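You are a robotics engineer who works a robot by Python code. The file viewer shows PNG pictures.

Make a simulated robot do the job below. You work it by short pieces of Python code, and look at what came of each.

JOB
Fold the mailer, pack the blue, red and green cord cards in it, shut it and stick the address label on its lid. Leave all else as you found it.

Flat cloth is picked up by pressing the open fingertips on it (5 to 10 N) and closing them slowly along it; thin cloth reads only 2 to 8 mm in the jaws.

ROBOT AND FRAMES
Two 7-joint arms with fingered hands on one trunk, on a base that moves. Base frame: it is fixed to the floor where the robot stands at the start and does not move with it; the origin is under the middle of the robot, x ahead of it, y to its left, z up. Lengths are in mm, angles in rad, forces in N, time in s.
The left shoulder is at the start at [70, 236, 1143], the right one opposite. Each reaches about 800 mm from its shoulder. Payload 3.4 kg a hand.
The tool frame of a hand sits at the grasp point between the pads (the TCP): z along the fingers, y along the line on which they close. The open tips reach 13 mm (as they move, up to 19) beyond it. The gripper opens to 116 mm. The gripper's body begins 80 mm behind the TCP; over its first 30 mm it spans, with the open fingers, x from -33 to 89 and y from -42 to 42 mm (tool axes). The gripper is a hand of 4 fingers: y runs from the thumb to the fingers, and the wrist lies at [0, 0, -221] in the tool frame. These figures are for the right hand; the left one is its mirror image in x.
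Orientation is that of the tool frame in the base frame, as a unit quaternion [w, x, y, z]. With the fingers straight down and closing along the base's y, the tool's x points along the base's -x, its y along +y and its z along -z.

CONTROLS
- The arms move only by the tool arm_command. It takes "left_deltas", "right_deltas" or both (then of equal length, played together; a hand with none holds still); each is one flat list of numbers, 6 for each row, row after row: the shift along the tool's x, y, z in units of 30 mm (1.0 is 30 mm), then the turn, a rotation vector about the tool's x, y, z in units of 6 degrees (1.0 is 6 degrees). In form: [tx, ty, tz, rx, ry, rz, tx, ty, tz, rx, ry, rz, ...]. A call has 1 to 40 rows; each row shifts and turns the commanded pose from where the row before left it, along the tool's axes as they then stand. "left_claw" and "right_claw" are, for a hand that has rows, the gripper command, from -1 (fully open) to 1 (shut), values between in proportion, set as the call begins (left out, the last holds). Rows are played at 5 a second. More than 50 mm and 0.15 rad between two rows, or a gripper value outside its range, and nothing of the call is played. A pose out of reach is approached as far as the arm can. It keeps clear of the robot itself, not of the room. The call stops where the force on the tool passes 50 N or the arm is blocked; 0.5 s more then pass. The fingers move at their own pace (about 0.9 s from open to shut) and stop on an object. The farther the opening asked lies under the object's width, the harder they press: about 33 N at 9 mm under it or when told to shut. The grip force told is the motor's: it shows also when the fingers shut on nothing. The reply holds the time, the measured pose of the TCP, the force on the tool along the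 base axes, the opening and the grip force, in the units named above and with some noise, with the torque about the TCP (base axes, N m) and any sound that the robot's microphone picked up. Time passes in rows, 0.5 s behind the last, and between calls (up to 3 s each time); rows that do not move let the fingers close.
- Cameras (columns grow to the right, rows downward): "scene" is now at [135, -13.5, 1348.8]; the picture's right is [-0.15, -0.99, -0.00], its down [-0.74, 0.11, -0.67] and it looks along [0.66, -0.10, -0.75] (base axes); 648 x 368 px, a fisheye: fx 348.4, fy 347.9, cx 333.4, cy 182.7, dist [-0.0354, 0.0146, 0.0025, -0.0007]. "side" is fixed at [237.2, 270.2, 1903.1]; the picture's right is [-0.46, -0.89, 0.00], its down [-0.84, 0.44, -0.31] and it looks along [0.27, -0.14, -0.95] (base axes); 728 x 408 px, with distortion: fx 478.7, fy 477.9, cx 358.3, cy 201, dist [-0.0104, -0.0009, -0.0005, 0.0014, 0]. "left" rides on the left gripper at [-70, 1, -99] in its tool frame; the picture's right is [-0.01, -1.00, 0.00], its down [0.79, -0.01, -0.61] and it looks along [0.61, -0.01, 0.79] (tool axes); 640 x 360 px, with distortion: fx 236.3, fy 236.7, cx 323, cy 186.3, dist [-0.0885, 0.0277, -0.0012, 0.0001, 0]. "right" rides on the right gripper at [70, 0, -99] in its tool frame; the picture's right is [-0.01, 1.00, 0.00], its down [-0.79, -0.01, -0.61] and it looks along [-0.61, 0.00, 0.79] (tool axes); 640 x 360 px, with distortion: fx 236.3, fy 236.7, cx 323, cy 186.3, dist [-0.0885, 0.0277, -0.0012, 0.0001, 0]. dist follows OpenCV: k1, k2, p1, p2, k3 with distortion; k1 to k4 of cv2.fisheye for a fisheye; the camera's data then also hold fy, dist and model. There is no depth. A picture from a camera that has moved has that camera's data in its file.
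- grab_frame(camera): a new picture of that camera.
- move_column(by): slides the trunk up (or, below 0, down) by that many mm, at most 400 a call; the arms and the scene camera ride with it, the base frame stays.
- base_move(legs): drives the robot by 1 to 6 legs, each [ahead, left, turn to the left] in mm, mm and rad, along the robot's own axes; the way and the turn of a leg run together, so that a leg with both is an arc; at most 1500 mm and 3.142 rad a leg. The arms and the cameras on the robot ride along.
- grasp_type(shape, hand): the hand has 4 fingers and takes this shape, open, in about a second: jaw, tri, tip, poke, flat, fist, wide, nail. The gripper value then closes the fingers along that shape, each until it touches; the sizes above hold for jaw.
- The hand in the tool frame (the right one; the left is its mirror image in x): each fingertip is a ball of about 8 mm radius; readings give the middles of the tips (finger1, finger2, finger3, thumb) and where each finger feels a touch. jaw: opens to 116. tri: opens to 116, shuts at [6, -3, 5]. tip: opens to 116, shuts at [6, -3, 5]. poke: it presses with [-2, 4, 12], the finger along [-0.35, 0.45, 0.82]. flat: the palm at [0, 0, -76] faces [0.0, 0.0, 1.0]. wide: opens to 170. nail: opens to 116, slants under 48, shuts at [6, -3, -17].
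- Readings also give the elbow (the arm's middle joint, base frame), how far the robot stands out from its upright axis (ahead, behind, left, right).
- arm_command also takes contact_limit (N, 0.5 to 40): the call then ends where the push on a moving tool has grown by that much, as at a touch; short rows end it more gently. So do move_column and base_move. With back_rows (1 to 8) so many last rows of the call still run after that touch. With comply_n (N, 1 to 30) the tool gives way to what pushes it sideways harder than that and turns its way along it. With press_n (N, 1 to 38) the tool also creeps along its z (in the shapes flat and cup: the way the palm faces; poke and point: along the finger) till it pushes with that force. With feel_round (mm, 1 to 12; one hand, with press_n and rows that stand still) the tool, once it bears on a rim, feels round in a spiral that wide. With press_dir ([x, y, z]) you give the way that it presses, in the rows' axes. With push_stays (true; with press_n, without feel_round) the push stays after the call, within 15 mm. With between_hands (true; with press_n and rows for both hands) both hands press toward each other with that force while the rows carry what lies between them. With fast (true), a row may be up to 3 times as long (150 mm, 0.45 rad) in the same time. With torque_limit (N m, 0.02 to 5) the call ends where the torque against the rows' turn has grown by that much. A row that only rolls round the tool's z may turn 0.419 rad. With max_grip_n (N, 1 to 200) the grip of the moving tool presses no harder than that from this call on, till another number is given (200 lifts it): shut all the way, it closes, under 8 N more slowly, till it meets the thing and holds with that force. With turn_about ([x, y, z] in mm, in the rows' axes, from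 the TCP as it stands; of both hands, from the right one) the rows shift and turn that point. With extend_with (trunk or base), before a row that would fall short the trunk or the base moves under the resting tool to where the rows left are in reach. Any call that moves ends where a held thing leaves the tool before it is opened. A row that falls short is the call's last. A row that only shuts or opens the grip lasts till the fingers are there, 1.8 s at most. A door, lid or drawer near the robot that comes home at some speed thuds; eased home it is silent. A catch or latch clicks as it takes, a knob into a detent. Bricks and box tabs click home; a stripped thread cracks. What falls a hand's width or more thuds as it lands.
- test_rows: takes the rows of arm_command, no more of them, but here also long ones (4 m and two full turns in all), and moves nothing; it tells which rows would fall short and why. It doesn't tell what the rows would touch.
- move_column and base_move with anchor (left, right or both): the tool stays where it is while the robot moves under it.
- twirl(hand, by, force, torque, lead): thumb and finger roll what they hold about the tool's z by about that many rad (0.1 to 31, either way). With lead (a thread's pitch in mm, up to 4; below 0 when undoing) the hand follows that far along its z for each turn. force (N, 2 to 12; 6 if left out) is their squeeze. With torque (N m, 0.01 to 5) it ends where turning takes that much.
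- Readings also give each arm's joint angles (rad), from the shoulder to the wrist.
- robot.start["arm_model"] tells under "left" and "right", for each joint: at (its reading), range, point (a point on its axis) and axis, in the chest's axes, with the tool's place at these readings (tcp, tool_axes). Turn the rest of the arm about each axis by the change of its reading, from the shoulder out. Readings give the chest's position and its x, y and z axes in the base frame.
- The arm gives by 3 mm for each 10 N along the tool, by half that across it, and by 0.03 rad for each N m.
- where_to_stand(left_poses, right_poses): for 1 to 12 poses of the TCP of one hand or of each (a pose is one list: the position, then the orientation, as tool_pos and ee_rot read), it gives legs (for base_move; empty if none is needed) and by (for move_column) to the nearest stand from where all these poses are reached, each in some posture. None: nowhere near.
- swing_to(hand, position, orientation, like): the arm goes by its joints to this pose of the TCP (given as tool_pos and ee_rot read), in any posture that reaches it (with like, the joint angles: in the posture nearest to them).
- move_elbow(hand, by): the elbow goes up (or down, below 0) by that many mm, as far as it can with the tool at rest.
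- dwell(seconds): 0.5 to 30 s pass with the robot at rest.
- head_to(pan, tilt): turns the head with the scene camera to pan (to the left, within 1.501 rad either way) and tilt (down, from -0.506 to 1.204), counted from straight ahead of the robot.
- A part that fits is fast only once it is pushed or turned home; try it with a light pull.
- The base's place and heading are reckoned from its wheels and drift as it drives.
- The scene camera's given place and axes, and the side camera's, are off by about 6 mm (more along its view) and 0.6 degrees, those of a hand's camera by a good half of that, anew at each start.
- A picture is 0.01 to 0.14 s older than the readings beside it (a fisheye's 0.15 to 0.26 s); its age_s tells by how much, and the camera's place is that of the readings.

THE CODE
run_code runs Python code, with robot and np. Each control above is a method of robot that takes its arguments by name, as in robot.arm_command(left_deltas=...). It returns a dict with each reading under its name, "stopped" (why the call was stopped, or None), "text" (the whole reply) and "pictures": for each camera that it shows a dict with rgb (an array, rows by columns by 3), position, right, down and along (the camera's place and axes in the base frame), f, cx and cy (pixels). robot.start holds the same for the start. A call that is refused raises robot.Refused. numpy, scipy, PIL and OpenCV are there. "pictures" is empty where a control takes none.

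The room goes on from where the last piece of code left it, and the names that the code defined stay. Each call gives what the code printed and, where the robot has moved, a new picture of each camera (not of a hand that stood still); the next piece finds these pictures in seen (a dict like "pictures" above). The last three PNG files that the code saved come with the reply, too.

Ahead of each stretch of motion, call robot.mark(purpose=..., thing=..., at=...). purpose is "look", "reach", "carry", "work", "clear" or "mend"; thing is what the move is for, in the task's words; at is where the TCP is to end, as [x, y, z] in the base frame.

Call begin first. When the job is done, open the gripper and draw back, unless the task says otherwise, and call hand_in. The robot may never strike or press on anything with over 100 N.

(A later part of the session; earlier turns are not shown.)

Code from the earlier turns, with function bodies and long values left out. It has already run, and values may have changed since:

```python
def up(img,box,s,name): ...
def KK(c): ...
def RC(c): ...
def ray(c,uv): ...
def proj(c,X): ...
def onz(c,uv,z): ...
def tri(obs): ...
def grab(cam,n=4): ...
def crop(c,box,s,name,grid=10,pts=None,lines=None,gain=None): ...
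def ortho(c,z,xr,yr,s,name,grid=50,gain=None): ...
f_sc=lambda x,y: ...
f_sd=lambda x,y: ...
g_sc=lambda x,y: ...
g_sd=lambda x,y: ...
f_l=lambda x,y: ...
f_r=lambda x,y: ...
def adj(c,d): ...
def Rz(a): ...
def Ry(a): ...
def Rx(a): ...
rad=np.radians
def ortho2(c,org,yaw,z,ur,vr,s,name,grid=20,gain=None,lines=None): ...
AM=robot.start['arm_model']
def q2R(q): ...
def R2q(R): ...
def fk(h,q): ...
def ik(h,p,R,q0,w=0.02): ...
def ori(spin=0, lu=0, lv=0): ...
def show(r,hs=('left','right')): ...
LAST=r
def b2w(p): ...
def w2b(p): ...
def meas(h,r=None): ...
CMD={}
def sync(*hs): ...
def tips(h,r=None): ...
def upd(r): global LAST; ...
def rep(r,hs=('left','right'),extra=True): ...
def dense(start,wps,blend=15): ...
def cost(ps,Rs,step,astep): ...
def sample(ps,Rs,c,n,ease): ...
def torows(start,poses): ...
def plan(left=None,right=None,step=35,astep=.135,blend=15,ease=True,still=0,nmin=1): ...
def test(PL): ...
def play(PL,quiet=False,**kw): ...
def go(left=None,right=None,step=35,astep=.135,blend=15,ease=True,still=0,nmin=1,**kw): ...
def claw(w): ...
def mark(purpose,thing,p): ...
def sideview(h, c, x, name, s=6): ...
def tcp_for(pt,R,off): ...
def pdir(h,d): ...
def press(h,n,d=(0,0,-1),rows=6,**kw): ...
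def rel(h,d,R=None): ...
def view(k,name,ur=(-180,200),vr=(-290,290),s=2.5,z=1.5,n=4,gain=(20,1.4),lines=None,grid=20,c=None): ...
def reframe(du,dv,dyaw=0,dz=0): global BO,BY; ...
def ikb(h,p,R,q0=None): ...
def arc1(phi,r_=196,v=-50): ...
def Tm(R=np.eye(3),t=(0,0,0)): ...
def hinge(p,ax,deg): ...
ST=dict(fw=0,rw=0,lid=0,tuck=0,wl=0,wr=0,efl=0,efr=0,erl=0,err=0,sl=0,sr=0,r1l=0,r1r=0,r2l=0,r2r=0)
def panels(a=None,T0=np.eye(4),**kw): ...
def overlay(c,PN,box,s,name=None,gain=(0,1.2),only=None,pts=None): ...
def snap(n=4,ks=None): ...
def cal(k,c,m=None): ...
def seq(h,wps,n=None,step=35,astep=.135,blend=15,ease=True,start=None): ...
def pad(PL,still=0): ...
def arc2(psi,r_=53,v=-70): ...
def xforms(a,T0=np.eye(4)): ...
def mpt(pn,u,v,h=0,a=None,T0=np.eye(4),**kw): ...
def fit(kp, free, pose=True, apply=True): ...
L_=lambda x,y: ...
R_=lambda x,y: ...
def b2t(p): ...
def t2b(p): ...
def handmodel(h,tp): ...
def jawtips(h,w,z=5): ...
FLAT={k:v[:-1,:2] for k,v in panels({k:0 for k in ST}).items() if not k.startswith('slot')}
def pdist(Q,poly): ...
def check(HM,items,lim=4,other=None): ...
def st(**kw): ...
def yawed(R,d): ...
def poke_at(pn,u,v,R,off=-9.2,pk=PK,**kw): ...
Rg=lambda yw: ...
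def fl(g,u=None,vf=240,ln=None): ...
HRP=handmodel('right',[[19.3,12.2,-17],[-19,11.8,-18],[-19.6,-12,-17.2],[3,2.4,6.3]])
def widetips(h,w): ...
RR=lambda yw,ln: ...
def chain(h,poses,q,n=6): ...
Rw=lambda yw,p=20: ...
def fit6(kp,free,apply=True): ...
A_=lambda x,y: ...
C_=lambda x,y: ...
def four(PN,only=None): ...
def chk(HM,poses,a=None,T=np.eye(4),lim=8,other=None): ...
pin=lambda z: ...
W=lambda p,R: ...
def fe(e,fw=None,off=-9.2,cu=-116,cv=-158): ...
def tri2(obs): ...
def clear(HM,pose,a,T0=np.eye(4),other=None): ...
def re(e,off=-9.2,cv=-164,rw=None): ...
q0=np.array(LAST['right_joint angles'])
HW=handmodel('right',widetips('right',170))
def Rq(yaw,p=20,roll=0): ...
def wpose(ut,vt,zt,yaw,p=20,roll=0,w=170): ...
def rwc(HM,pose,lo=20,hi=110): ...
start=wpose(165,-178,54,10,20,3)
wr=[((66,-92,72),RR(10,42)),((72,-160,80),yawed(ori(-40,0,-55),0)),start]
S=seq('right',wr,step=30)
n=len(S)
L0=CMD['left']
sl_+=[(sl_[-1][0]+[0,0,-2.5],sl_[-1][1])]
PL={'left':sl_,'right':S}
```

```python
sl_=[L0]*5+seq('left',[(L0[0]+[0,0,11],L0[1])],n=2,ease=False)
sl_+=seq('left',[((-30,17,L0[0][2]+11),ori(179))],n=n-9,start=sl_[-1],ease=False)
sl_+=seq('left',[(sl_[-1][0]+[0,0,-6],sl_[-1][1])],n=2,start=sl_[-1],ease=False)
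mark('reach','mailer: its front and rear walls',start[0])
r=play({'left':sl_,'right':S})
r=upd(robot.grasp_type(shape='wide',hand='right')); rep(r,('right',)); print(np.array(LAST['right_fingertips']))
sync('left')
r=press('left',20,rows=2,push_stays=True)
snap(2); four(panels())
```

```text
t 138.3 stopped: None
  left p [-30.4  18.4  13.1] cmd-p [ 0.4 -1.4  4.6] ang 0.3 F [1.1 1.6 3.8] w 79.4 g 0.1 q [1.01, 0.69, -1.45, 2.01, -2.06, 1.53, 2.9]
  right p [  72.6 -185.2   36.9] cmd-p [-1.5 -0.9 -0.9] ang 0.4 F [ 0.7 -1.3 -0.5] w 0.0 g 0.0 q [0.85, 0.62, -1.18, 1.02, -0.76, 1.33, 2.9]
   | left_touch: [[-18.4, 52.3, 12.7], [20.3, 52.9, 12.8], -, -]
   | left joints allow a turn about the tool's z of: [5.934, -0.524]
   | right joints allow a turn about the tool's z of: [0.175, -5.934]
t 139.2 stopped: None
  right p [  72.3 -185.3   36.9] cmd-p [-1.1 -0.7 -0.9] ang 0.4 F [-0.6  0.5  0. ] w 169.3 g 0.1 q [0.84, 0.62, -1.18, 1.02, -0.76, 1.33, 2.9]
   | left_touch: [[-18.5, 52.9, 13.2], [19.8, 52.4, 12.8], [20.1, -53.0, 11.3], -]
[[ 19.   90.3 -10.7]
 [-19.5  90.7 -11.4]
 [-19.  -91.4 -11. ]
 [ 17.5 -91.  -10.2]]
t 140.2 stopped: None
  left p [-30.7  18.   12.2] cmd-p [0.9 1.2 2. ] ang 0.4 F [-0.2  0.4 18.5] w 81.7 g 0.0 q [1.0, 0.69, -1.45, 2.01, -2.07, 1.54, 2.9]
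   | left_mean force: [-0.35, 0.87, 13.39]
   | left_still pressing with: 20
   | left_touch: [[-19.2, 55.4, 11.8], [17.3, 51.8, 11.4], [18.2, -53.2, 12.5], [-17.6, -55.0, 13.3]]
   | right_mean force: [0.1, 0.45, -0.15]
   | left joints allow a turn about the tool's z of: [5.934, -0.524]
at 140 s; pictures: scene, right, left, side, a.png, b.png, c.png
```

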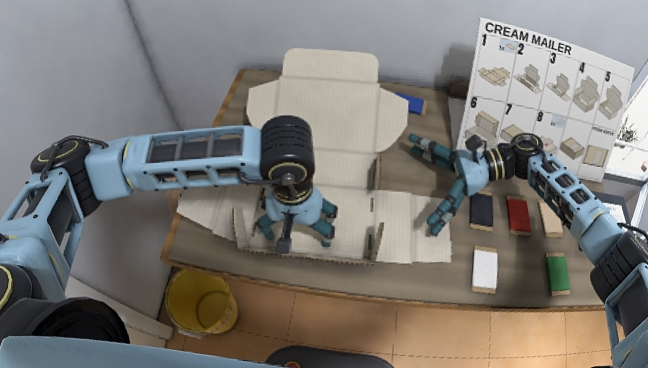

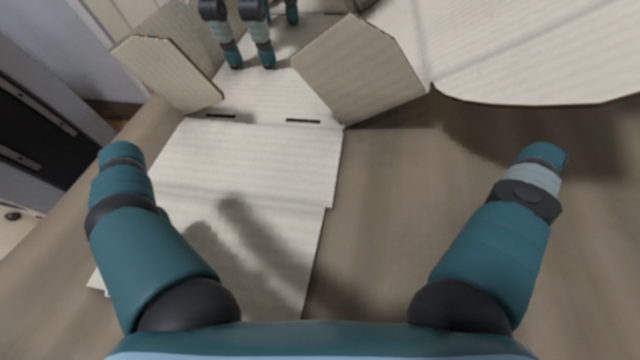

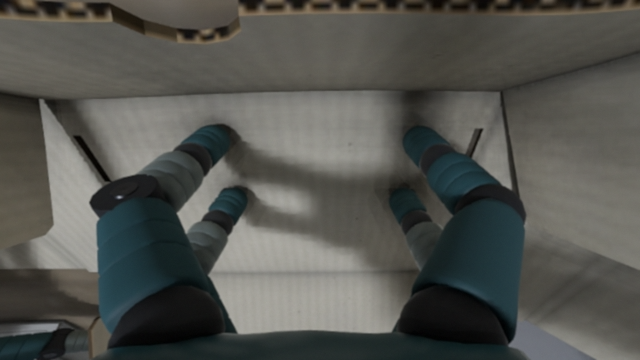

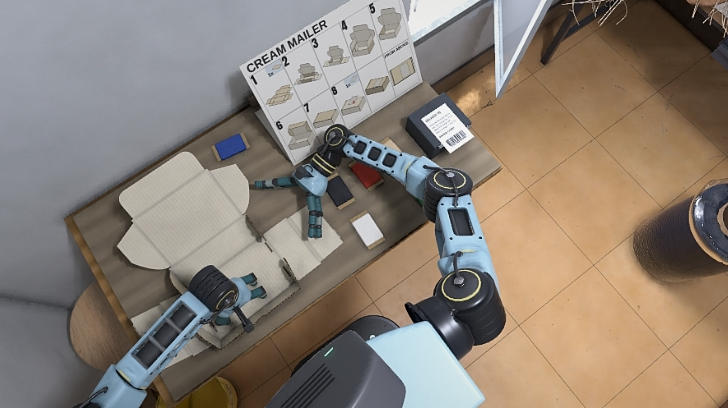

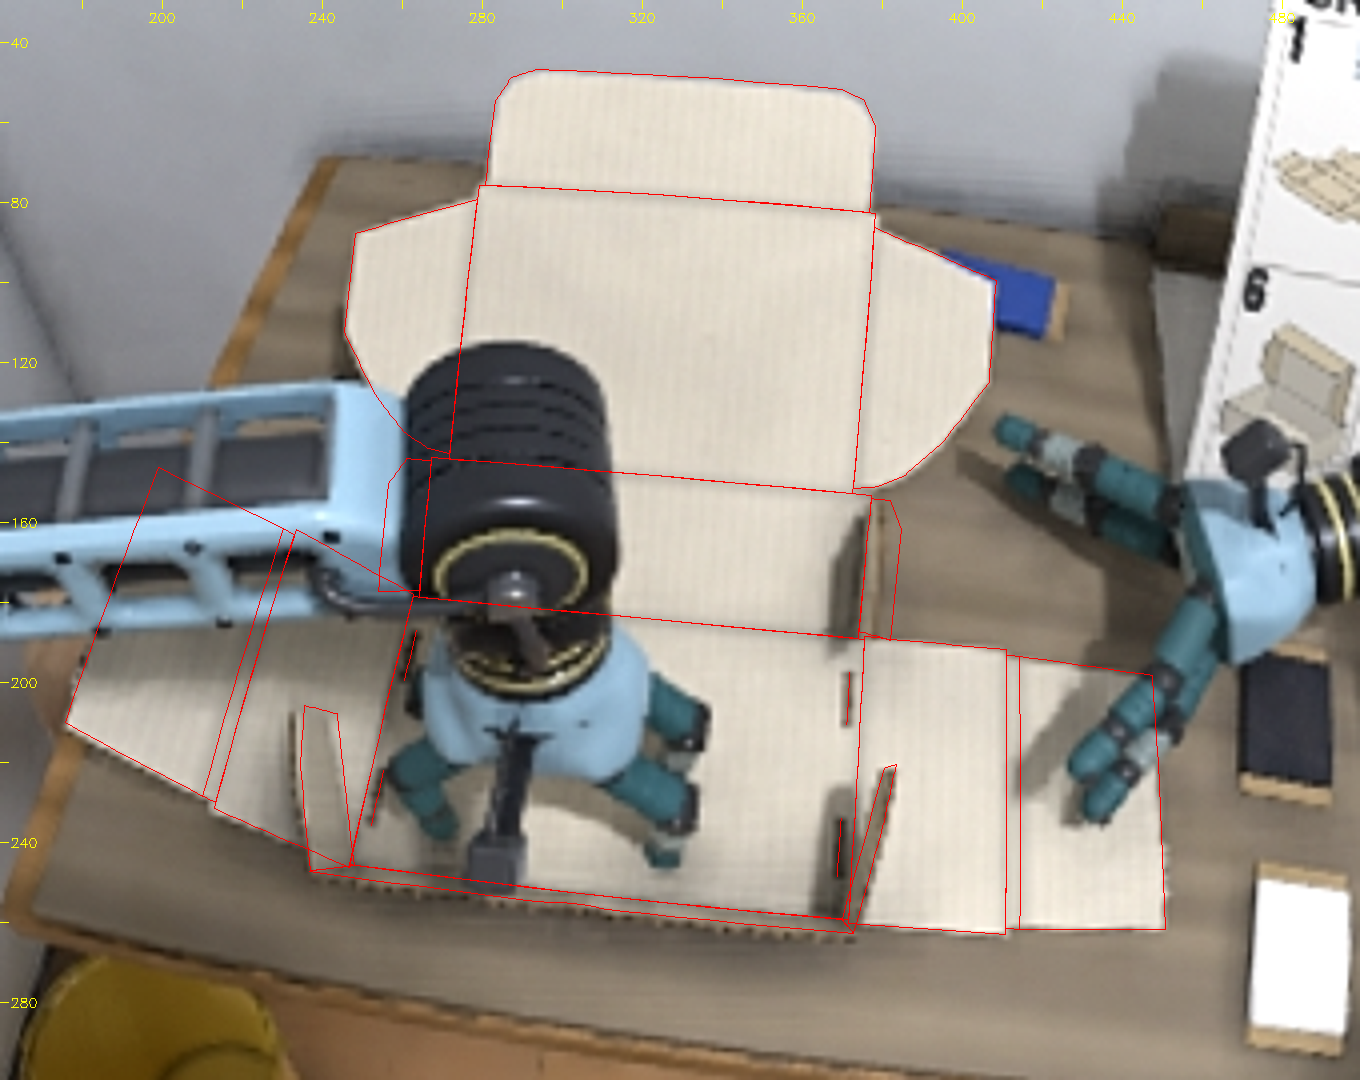

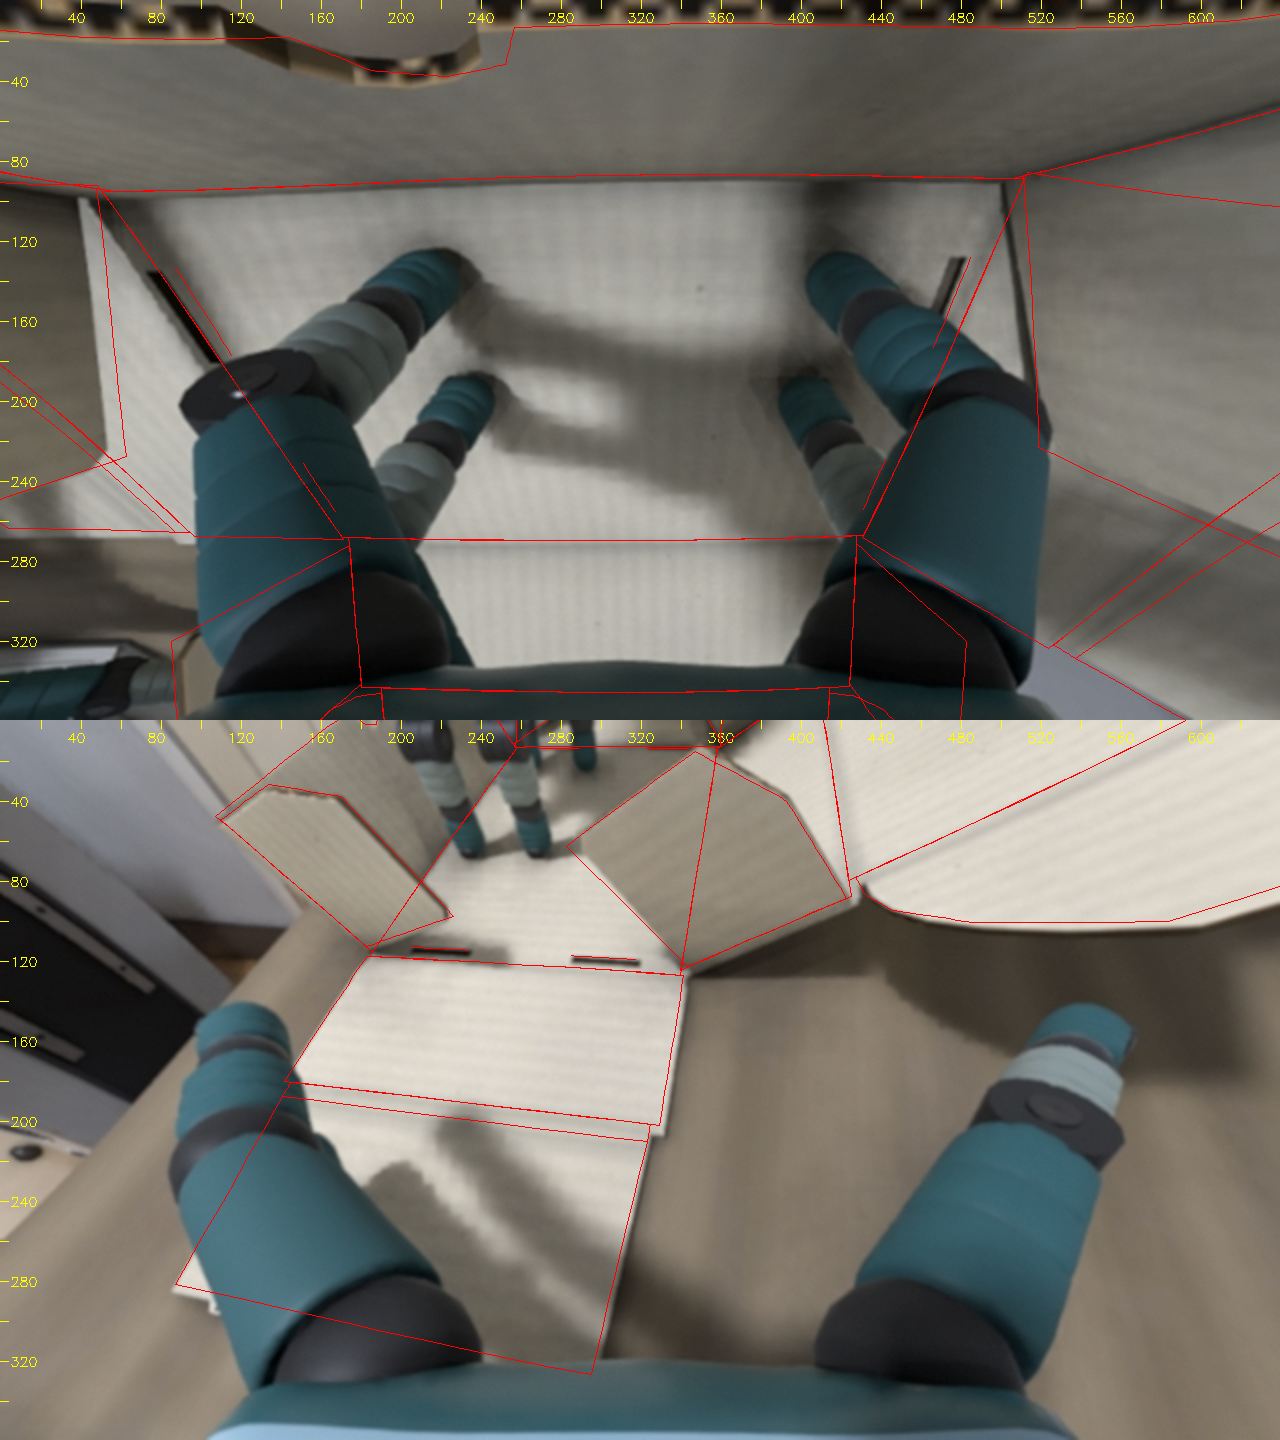

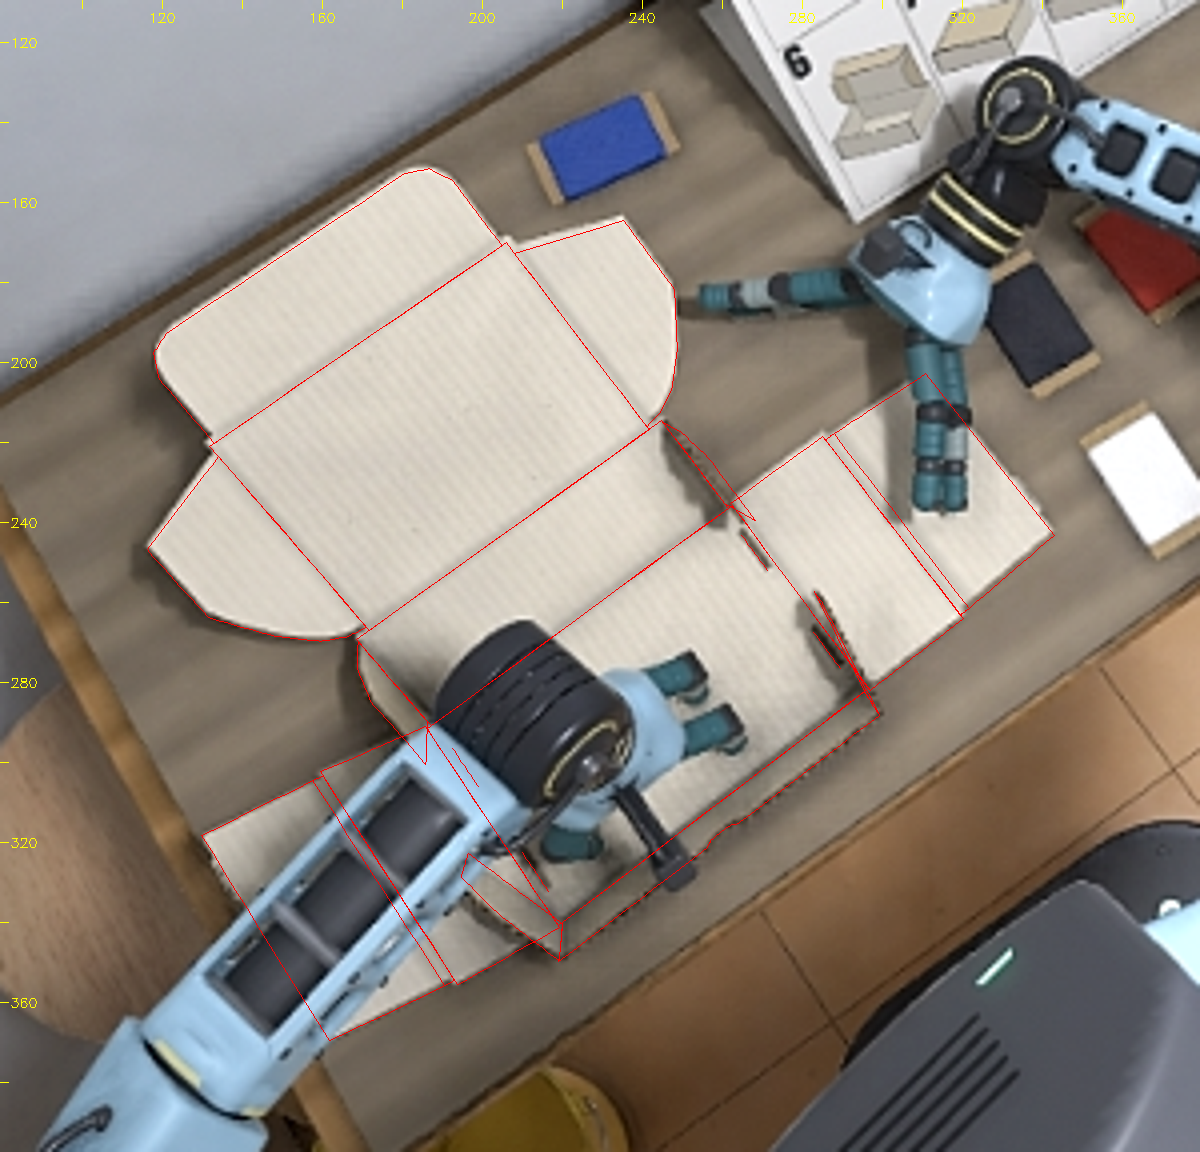

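```python
ST.update(err=87,efl=73,rw=33.5,fw=65)
HW=handmodel('right',jawtips('right',166,-11))
def wpose(ut,vt,zt,yaw,p=20,roll=0):
    R=Rq(yaw,p,roll); return (tcp_for((ut,vt,zt),R,(19,91,-11)),R)
WP=[(165,-142,48,10,20,3),(159,-108,48,11,20,3),(140,-100,50,12,20,2),(120,-100,53,14,20,0),(100,-100,55,14,20,-1),(87,-101,56,12,20,-2),(83,-101,57,7,20,-3)]
for a in WP:
    ps=wpose(*a); rw=max(34,rwc(HW,ps)); print(a,'TCP',ps[0],'rw',rw); chk(HW,[ps],a=st(rw=rw),lim=8)
S=seq('right',[wpose(*a) for a in WP],step=17,astep=.07,blend=5)
r=test({'right':S})
if 'every row' in r['text']:
    mark('work','mailer: raise its rear wall',S[-1][0])
    r=play({'right':S})
    snap(2); four(panels(rw=88))
```

```text
(165, -142, 48, 10, 20, 3) TCP [  73.6 -152.6   30.9] rw 34
  f0t-wr 2@0; f0m-wr 4@0; f1t-table 4@0
(159, -108, 48, 11, 20, 3) TCP [  67.8 -120.2   30.9] rw 46.0
  f0m-wr 1@0; f0p-wr 1@0; f1t-table 4@0
(140, -100, 50, 12, 20, 2) TCP [  49.4 -114.2   31.4] rw 54.0
  f0m-wr 0@0; f0p-wr 2@0; f1t-table 6@0
(120, -100, 53, 14, 20, 0) TCP [  30.8 -118.3   31.4] rw 62.0
  f0m-wr 0@0; f0m-rw 3@0; f0m-err 3@0; f0t-rw 3@0; f0t-err 4@0; f0t-wr 4@0; f2t-sr 7@0; f0p-wr 7@0; f0t-lid 8@0
(100, -100, 55, 14, 20, -1) TCP [  11.2 -118.7   31.9] rw 76.0
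  f0t-rw 0@0; f0t-err 0@0; f0m-rw 1@0; f0m-err 1@0; f0m-wr 4@0; f0t-wr 5@0; f2t-sr 6@0; f0t-lid 7@0
(87, -101, 56, 12, 20, -2) TCP [  -1.9 -117.1   31.4] rw 89.0
  f0t-rw 1@0; f0t-err 1@0; f0m-rw 2@0; f0m-err 2@0; f0m-wr 6@0; f2t-table 6@0; f2t-sr 8@0
(83, -101, 57, 7, 20, -3) TCP [  -6.5 -109.8   30.9] rw 94.0
  f0t-rw 1@0; f0t-err 1@0; f0m-rw 1@0; f0m-err 1@0; f2t-table 4@0; f0m-wr 5@0
11 rows; every row is in reach
right fingertips at the last pose, as now bent (base frame): [[617.0, 365.0, 824.0], [623.0, 353.0, 788.0], [445.0, 293.0, 778.0], [440.0, 307.0, 813.0]]
t 143.0 stopped: None
  right p [  -5.1 -110.    32.4] cmd-p [-1.4  0.2 -1.5] ang 0.3 F [ 1.2 -0.6 -0.7] w 166.2 g 0.0 q [0.68, 0.76, -1.22, 1.53, -0.83, 0.94, 2.95]
   | left_still pressing with: 20
   | left_touch: [[-19.2, 51.0, 12.7], [18.3, 53.4, 12.8], [18.2, -52.1, 13.2], [-19.0, -52.4, 13.1]]
   | right_touch: [[21.0, 86.2, -21.9], -, -, -]
   | right joints allow a turn about the tool's z of: [0.873, -6.109]
at 143 s; pictures: scene, right, side, a.png, b.png, c.png
```

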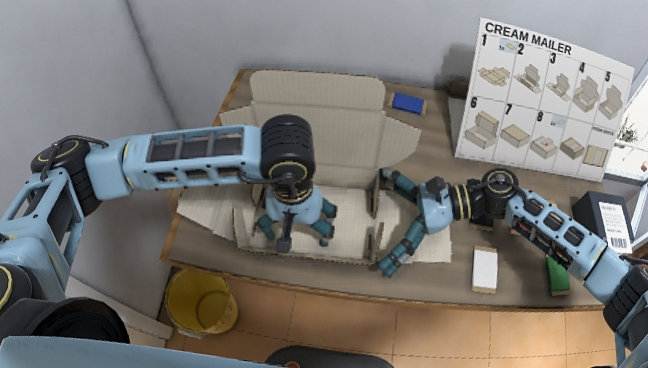

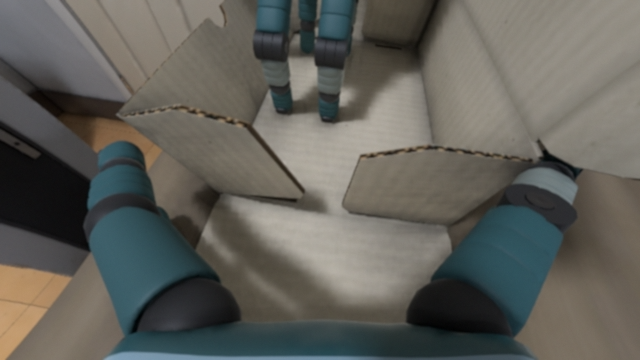

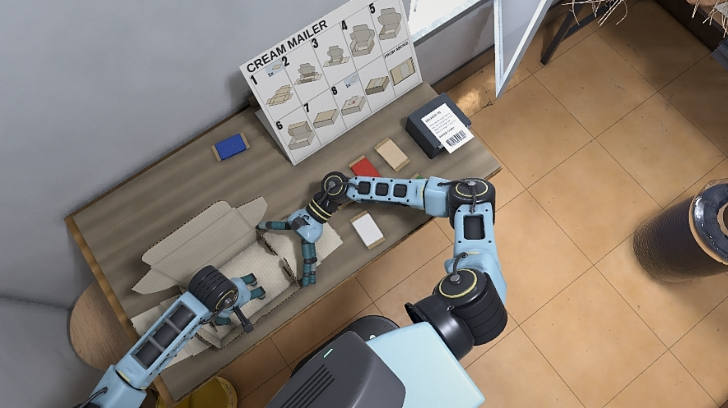

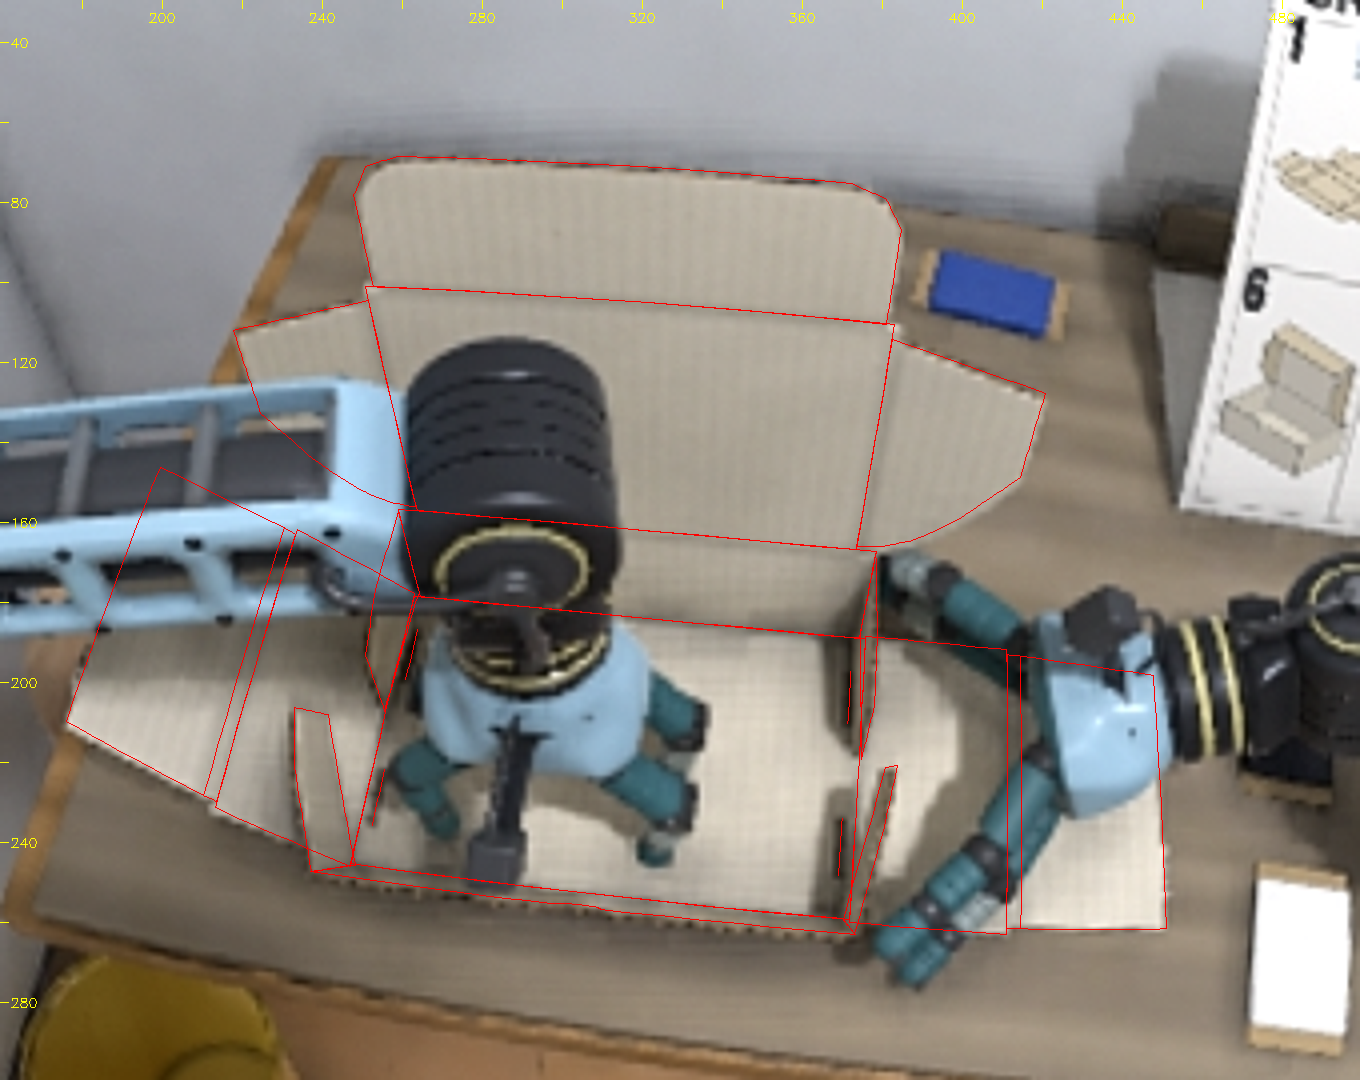

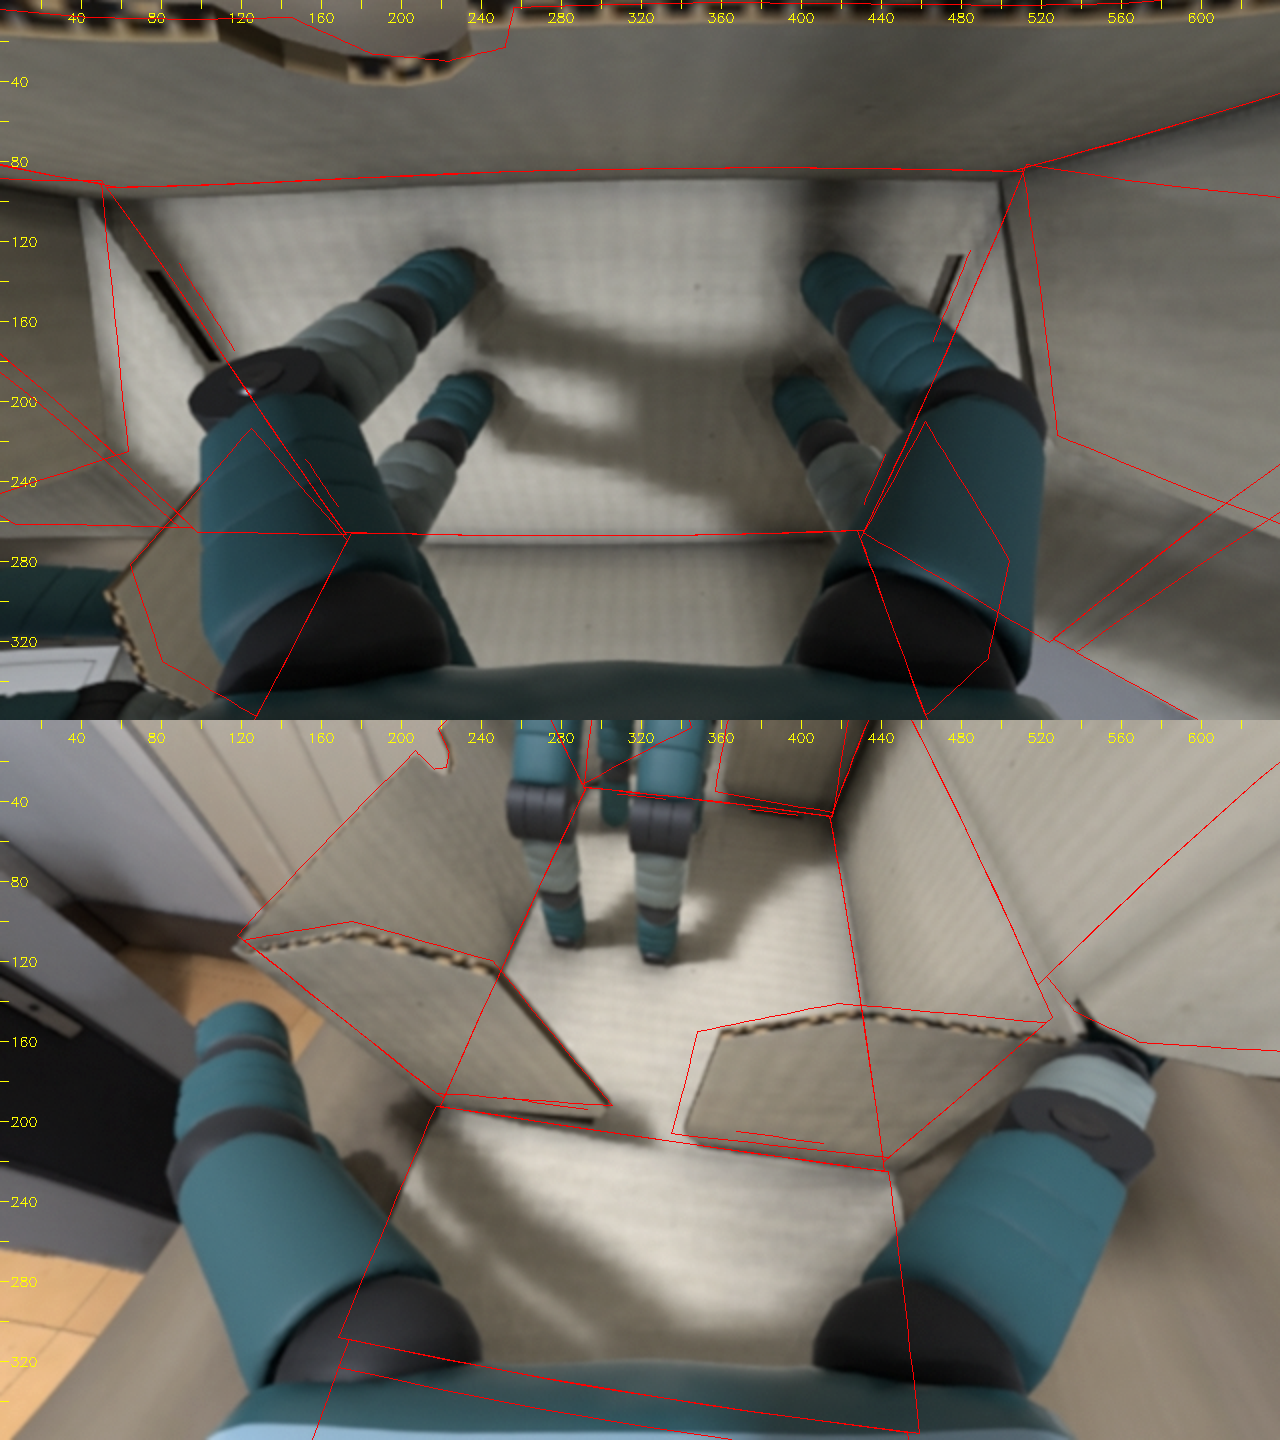

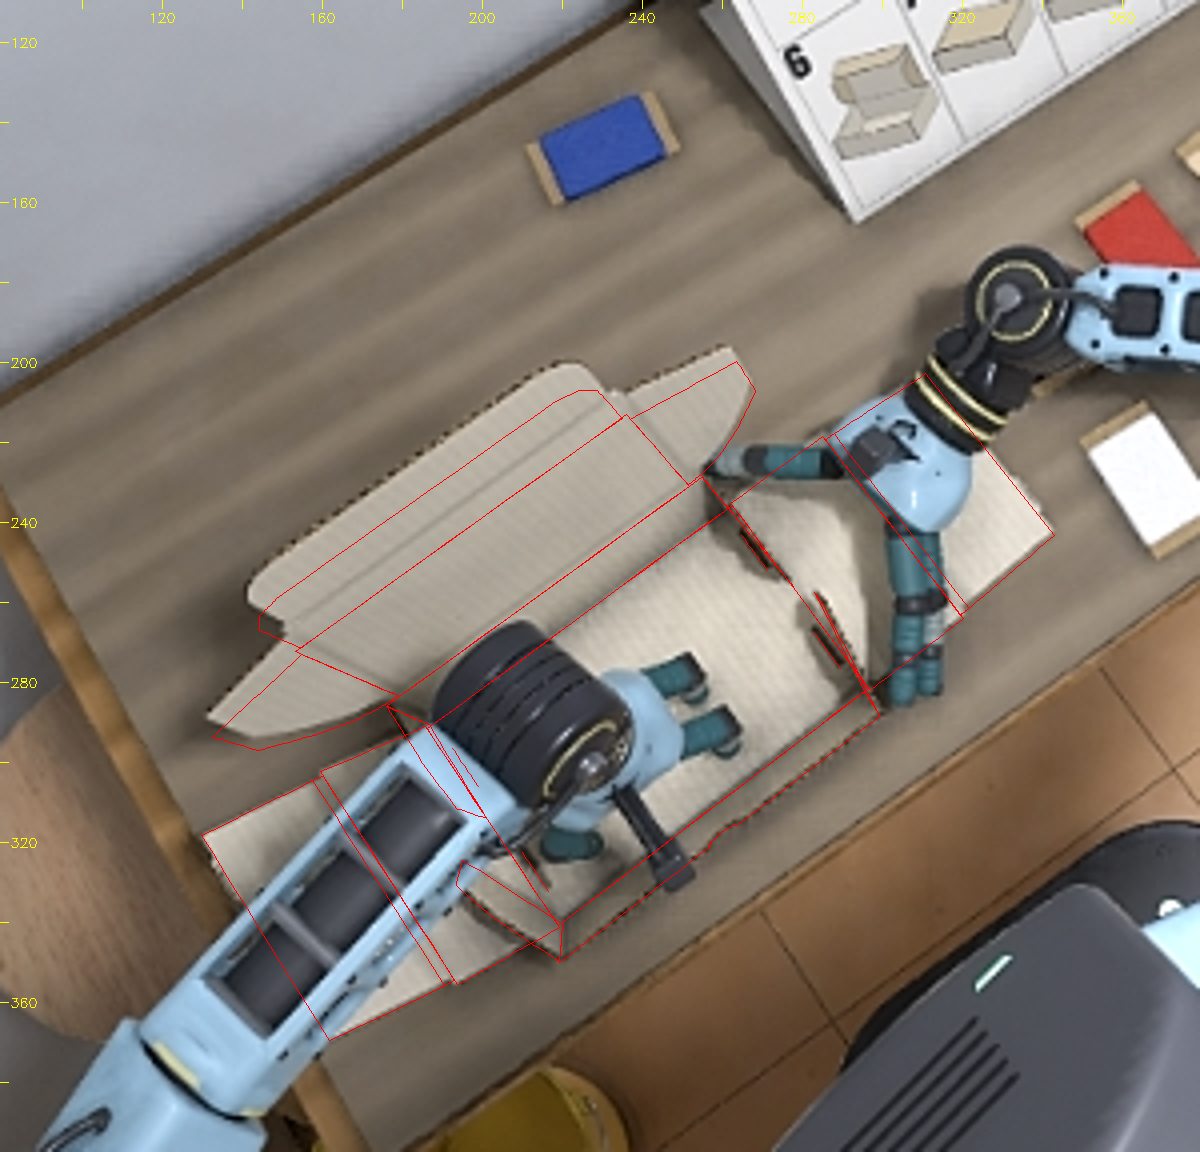

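```python
ST.update(rw=84)
kp=[R_(237,947)+('fw',-140.5,-107.5),R_(358,934)+('efr',-136.5,-150),R_(500,973)+('efr',-123,-175.5),R_(606,1108)+('efr',-75,-175.5),R_(440,1108)+('base',-71.5,-110.5),
R_(722,1034)+('err',123,-175.5),R_(866,1015)+('err',136.5,-150),R_(686,1130)+('err',75,-175.5),R_(1070,1041)+('err',139,-107.5),R_(415,752)+('fw',-140.5,-10),R_(833,819)+('base',71.5,107.5),R_(717,794)+('erl',75,175.5),
C_(730,346)+('wr',252,-160),C_(206,716)+('wl',252,160),C_(1053,534)+('r2r',-66,-254.5),A_(1045,394)+('wr',252,-160),A_(234,329)+('wl',252,160)]
x=fit(kp,['fw','rw','lid','efr','err','erl'],apply=False)
print(tips('right'))
```

```text
pose [ 1.1 -2.   0.1] {'fw': 65.4, 'rw': 85.0, 'lid': 4.0, 'efr': 80.1, 'err': 86.8, 'erl': 95.8} res [1.3 1.  0.4 2.5 1.2 0.6 1.4 2.3 1.6 0.5 0.8 0.1 1.2 2.3 0.7 1.9 1.7]
[[  92.9 -107.2   61.1]
 [  92.  -115.6   23.8]
 [ -93.2 -141.9   14. ]
 [ -95.6 -127.1   49.6]]
at 143 s; pictures: none, as the robot has not moved
```

```python
reframe(1,-1.5,0.1); ST.update(fw=65.4,rw=85,lid=4,erl=94)
print(np.array(LAST['right_fingertips']))
WP=[(76,-95,57,7,20,-3),(74,-94,57,3,20,-3),(74,-93,57,0,20,-3)]
S=seq('right',[wpose(*a) for a in WP],n=6,blend=3,ease=False)
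print(np.array([p for p,_ in S]))
r=test({'right':S})
if 'every row' in r['text']:
    mark('reach','mailer: its front wall',S[-1][0])
    r=play({'right':S})
    print(tips('right'),np.array(LAST['right_fingertips']))
    snap(2); four(panels(rw=90))
```

```text
[[ 18.6  98.6 -19. ]
 [-19.1  94.7 -13.9]
 [-19.6 -92.6 -12.9]
 [ 19.  -91.1 -11. ]]
[[ -12.4 -104.3   30.9]
 [ -14.4 -100.9   30.9]
 [ -15.2  -98.5   30.9]
 [ -15.8  -96.    30.9]
 [ -15.9  -93.4   30.9]
 [ -15.9  -90.8   30.9]]
6 rows; every row is in reach
right fingertips at the last pose, as now bent (base frame): [[613.0, 366.0, 826.0], [613.0, 357.0, 788.0], [429.0, 319.0, 778.0], [426.0, 333.0, 813.0]]
t 144.8 stopped: None
  right p [-12.  -97.5  33.1] cmd-p [-3.9  6.7 -2.2] ang 0.8 F [  7.7 -11.2   0.2] w 169.4 g 0.0 q [0.64, 0.83, -1.26, 1.68, -0.82, 0.7, 3.0]
   | left_still pressing with: 20
   | left_touch: [[-16.3, 50.7, 13.3], -, [20.2, -53.5, 11.8], [-16.1, -53.1, 13.1]]
   | right_touch: [[20.1, 81.3, -21.1], -, -, [21.9, -81.9, -20.4]]
   | right joints allow a turn about the tool's z of: [1.047, -6.109]
[[  82.  -103.4   60.7]
 [  83.3 -116.7   24.9]
 [-103.7 -116.7   14.2]
 [-107.6 -104.6   49.2]] [[ 19.1  95.3 -13.6]
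 [-19.1  94.7 -13.9]
 [-19.6 -92.6 -12.9]
 [ 17.6 -94.6 -13.5]]
at 145 s; pictures: scene, right, side, a.png, b.png, c.png
```

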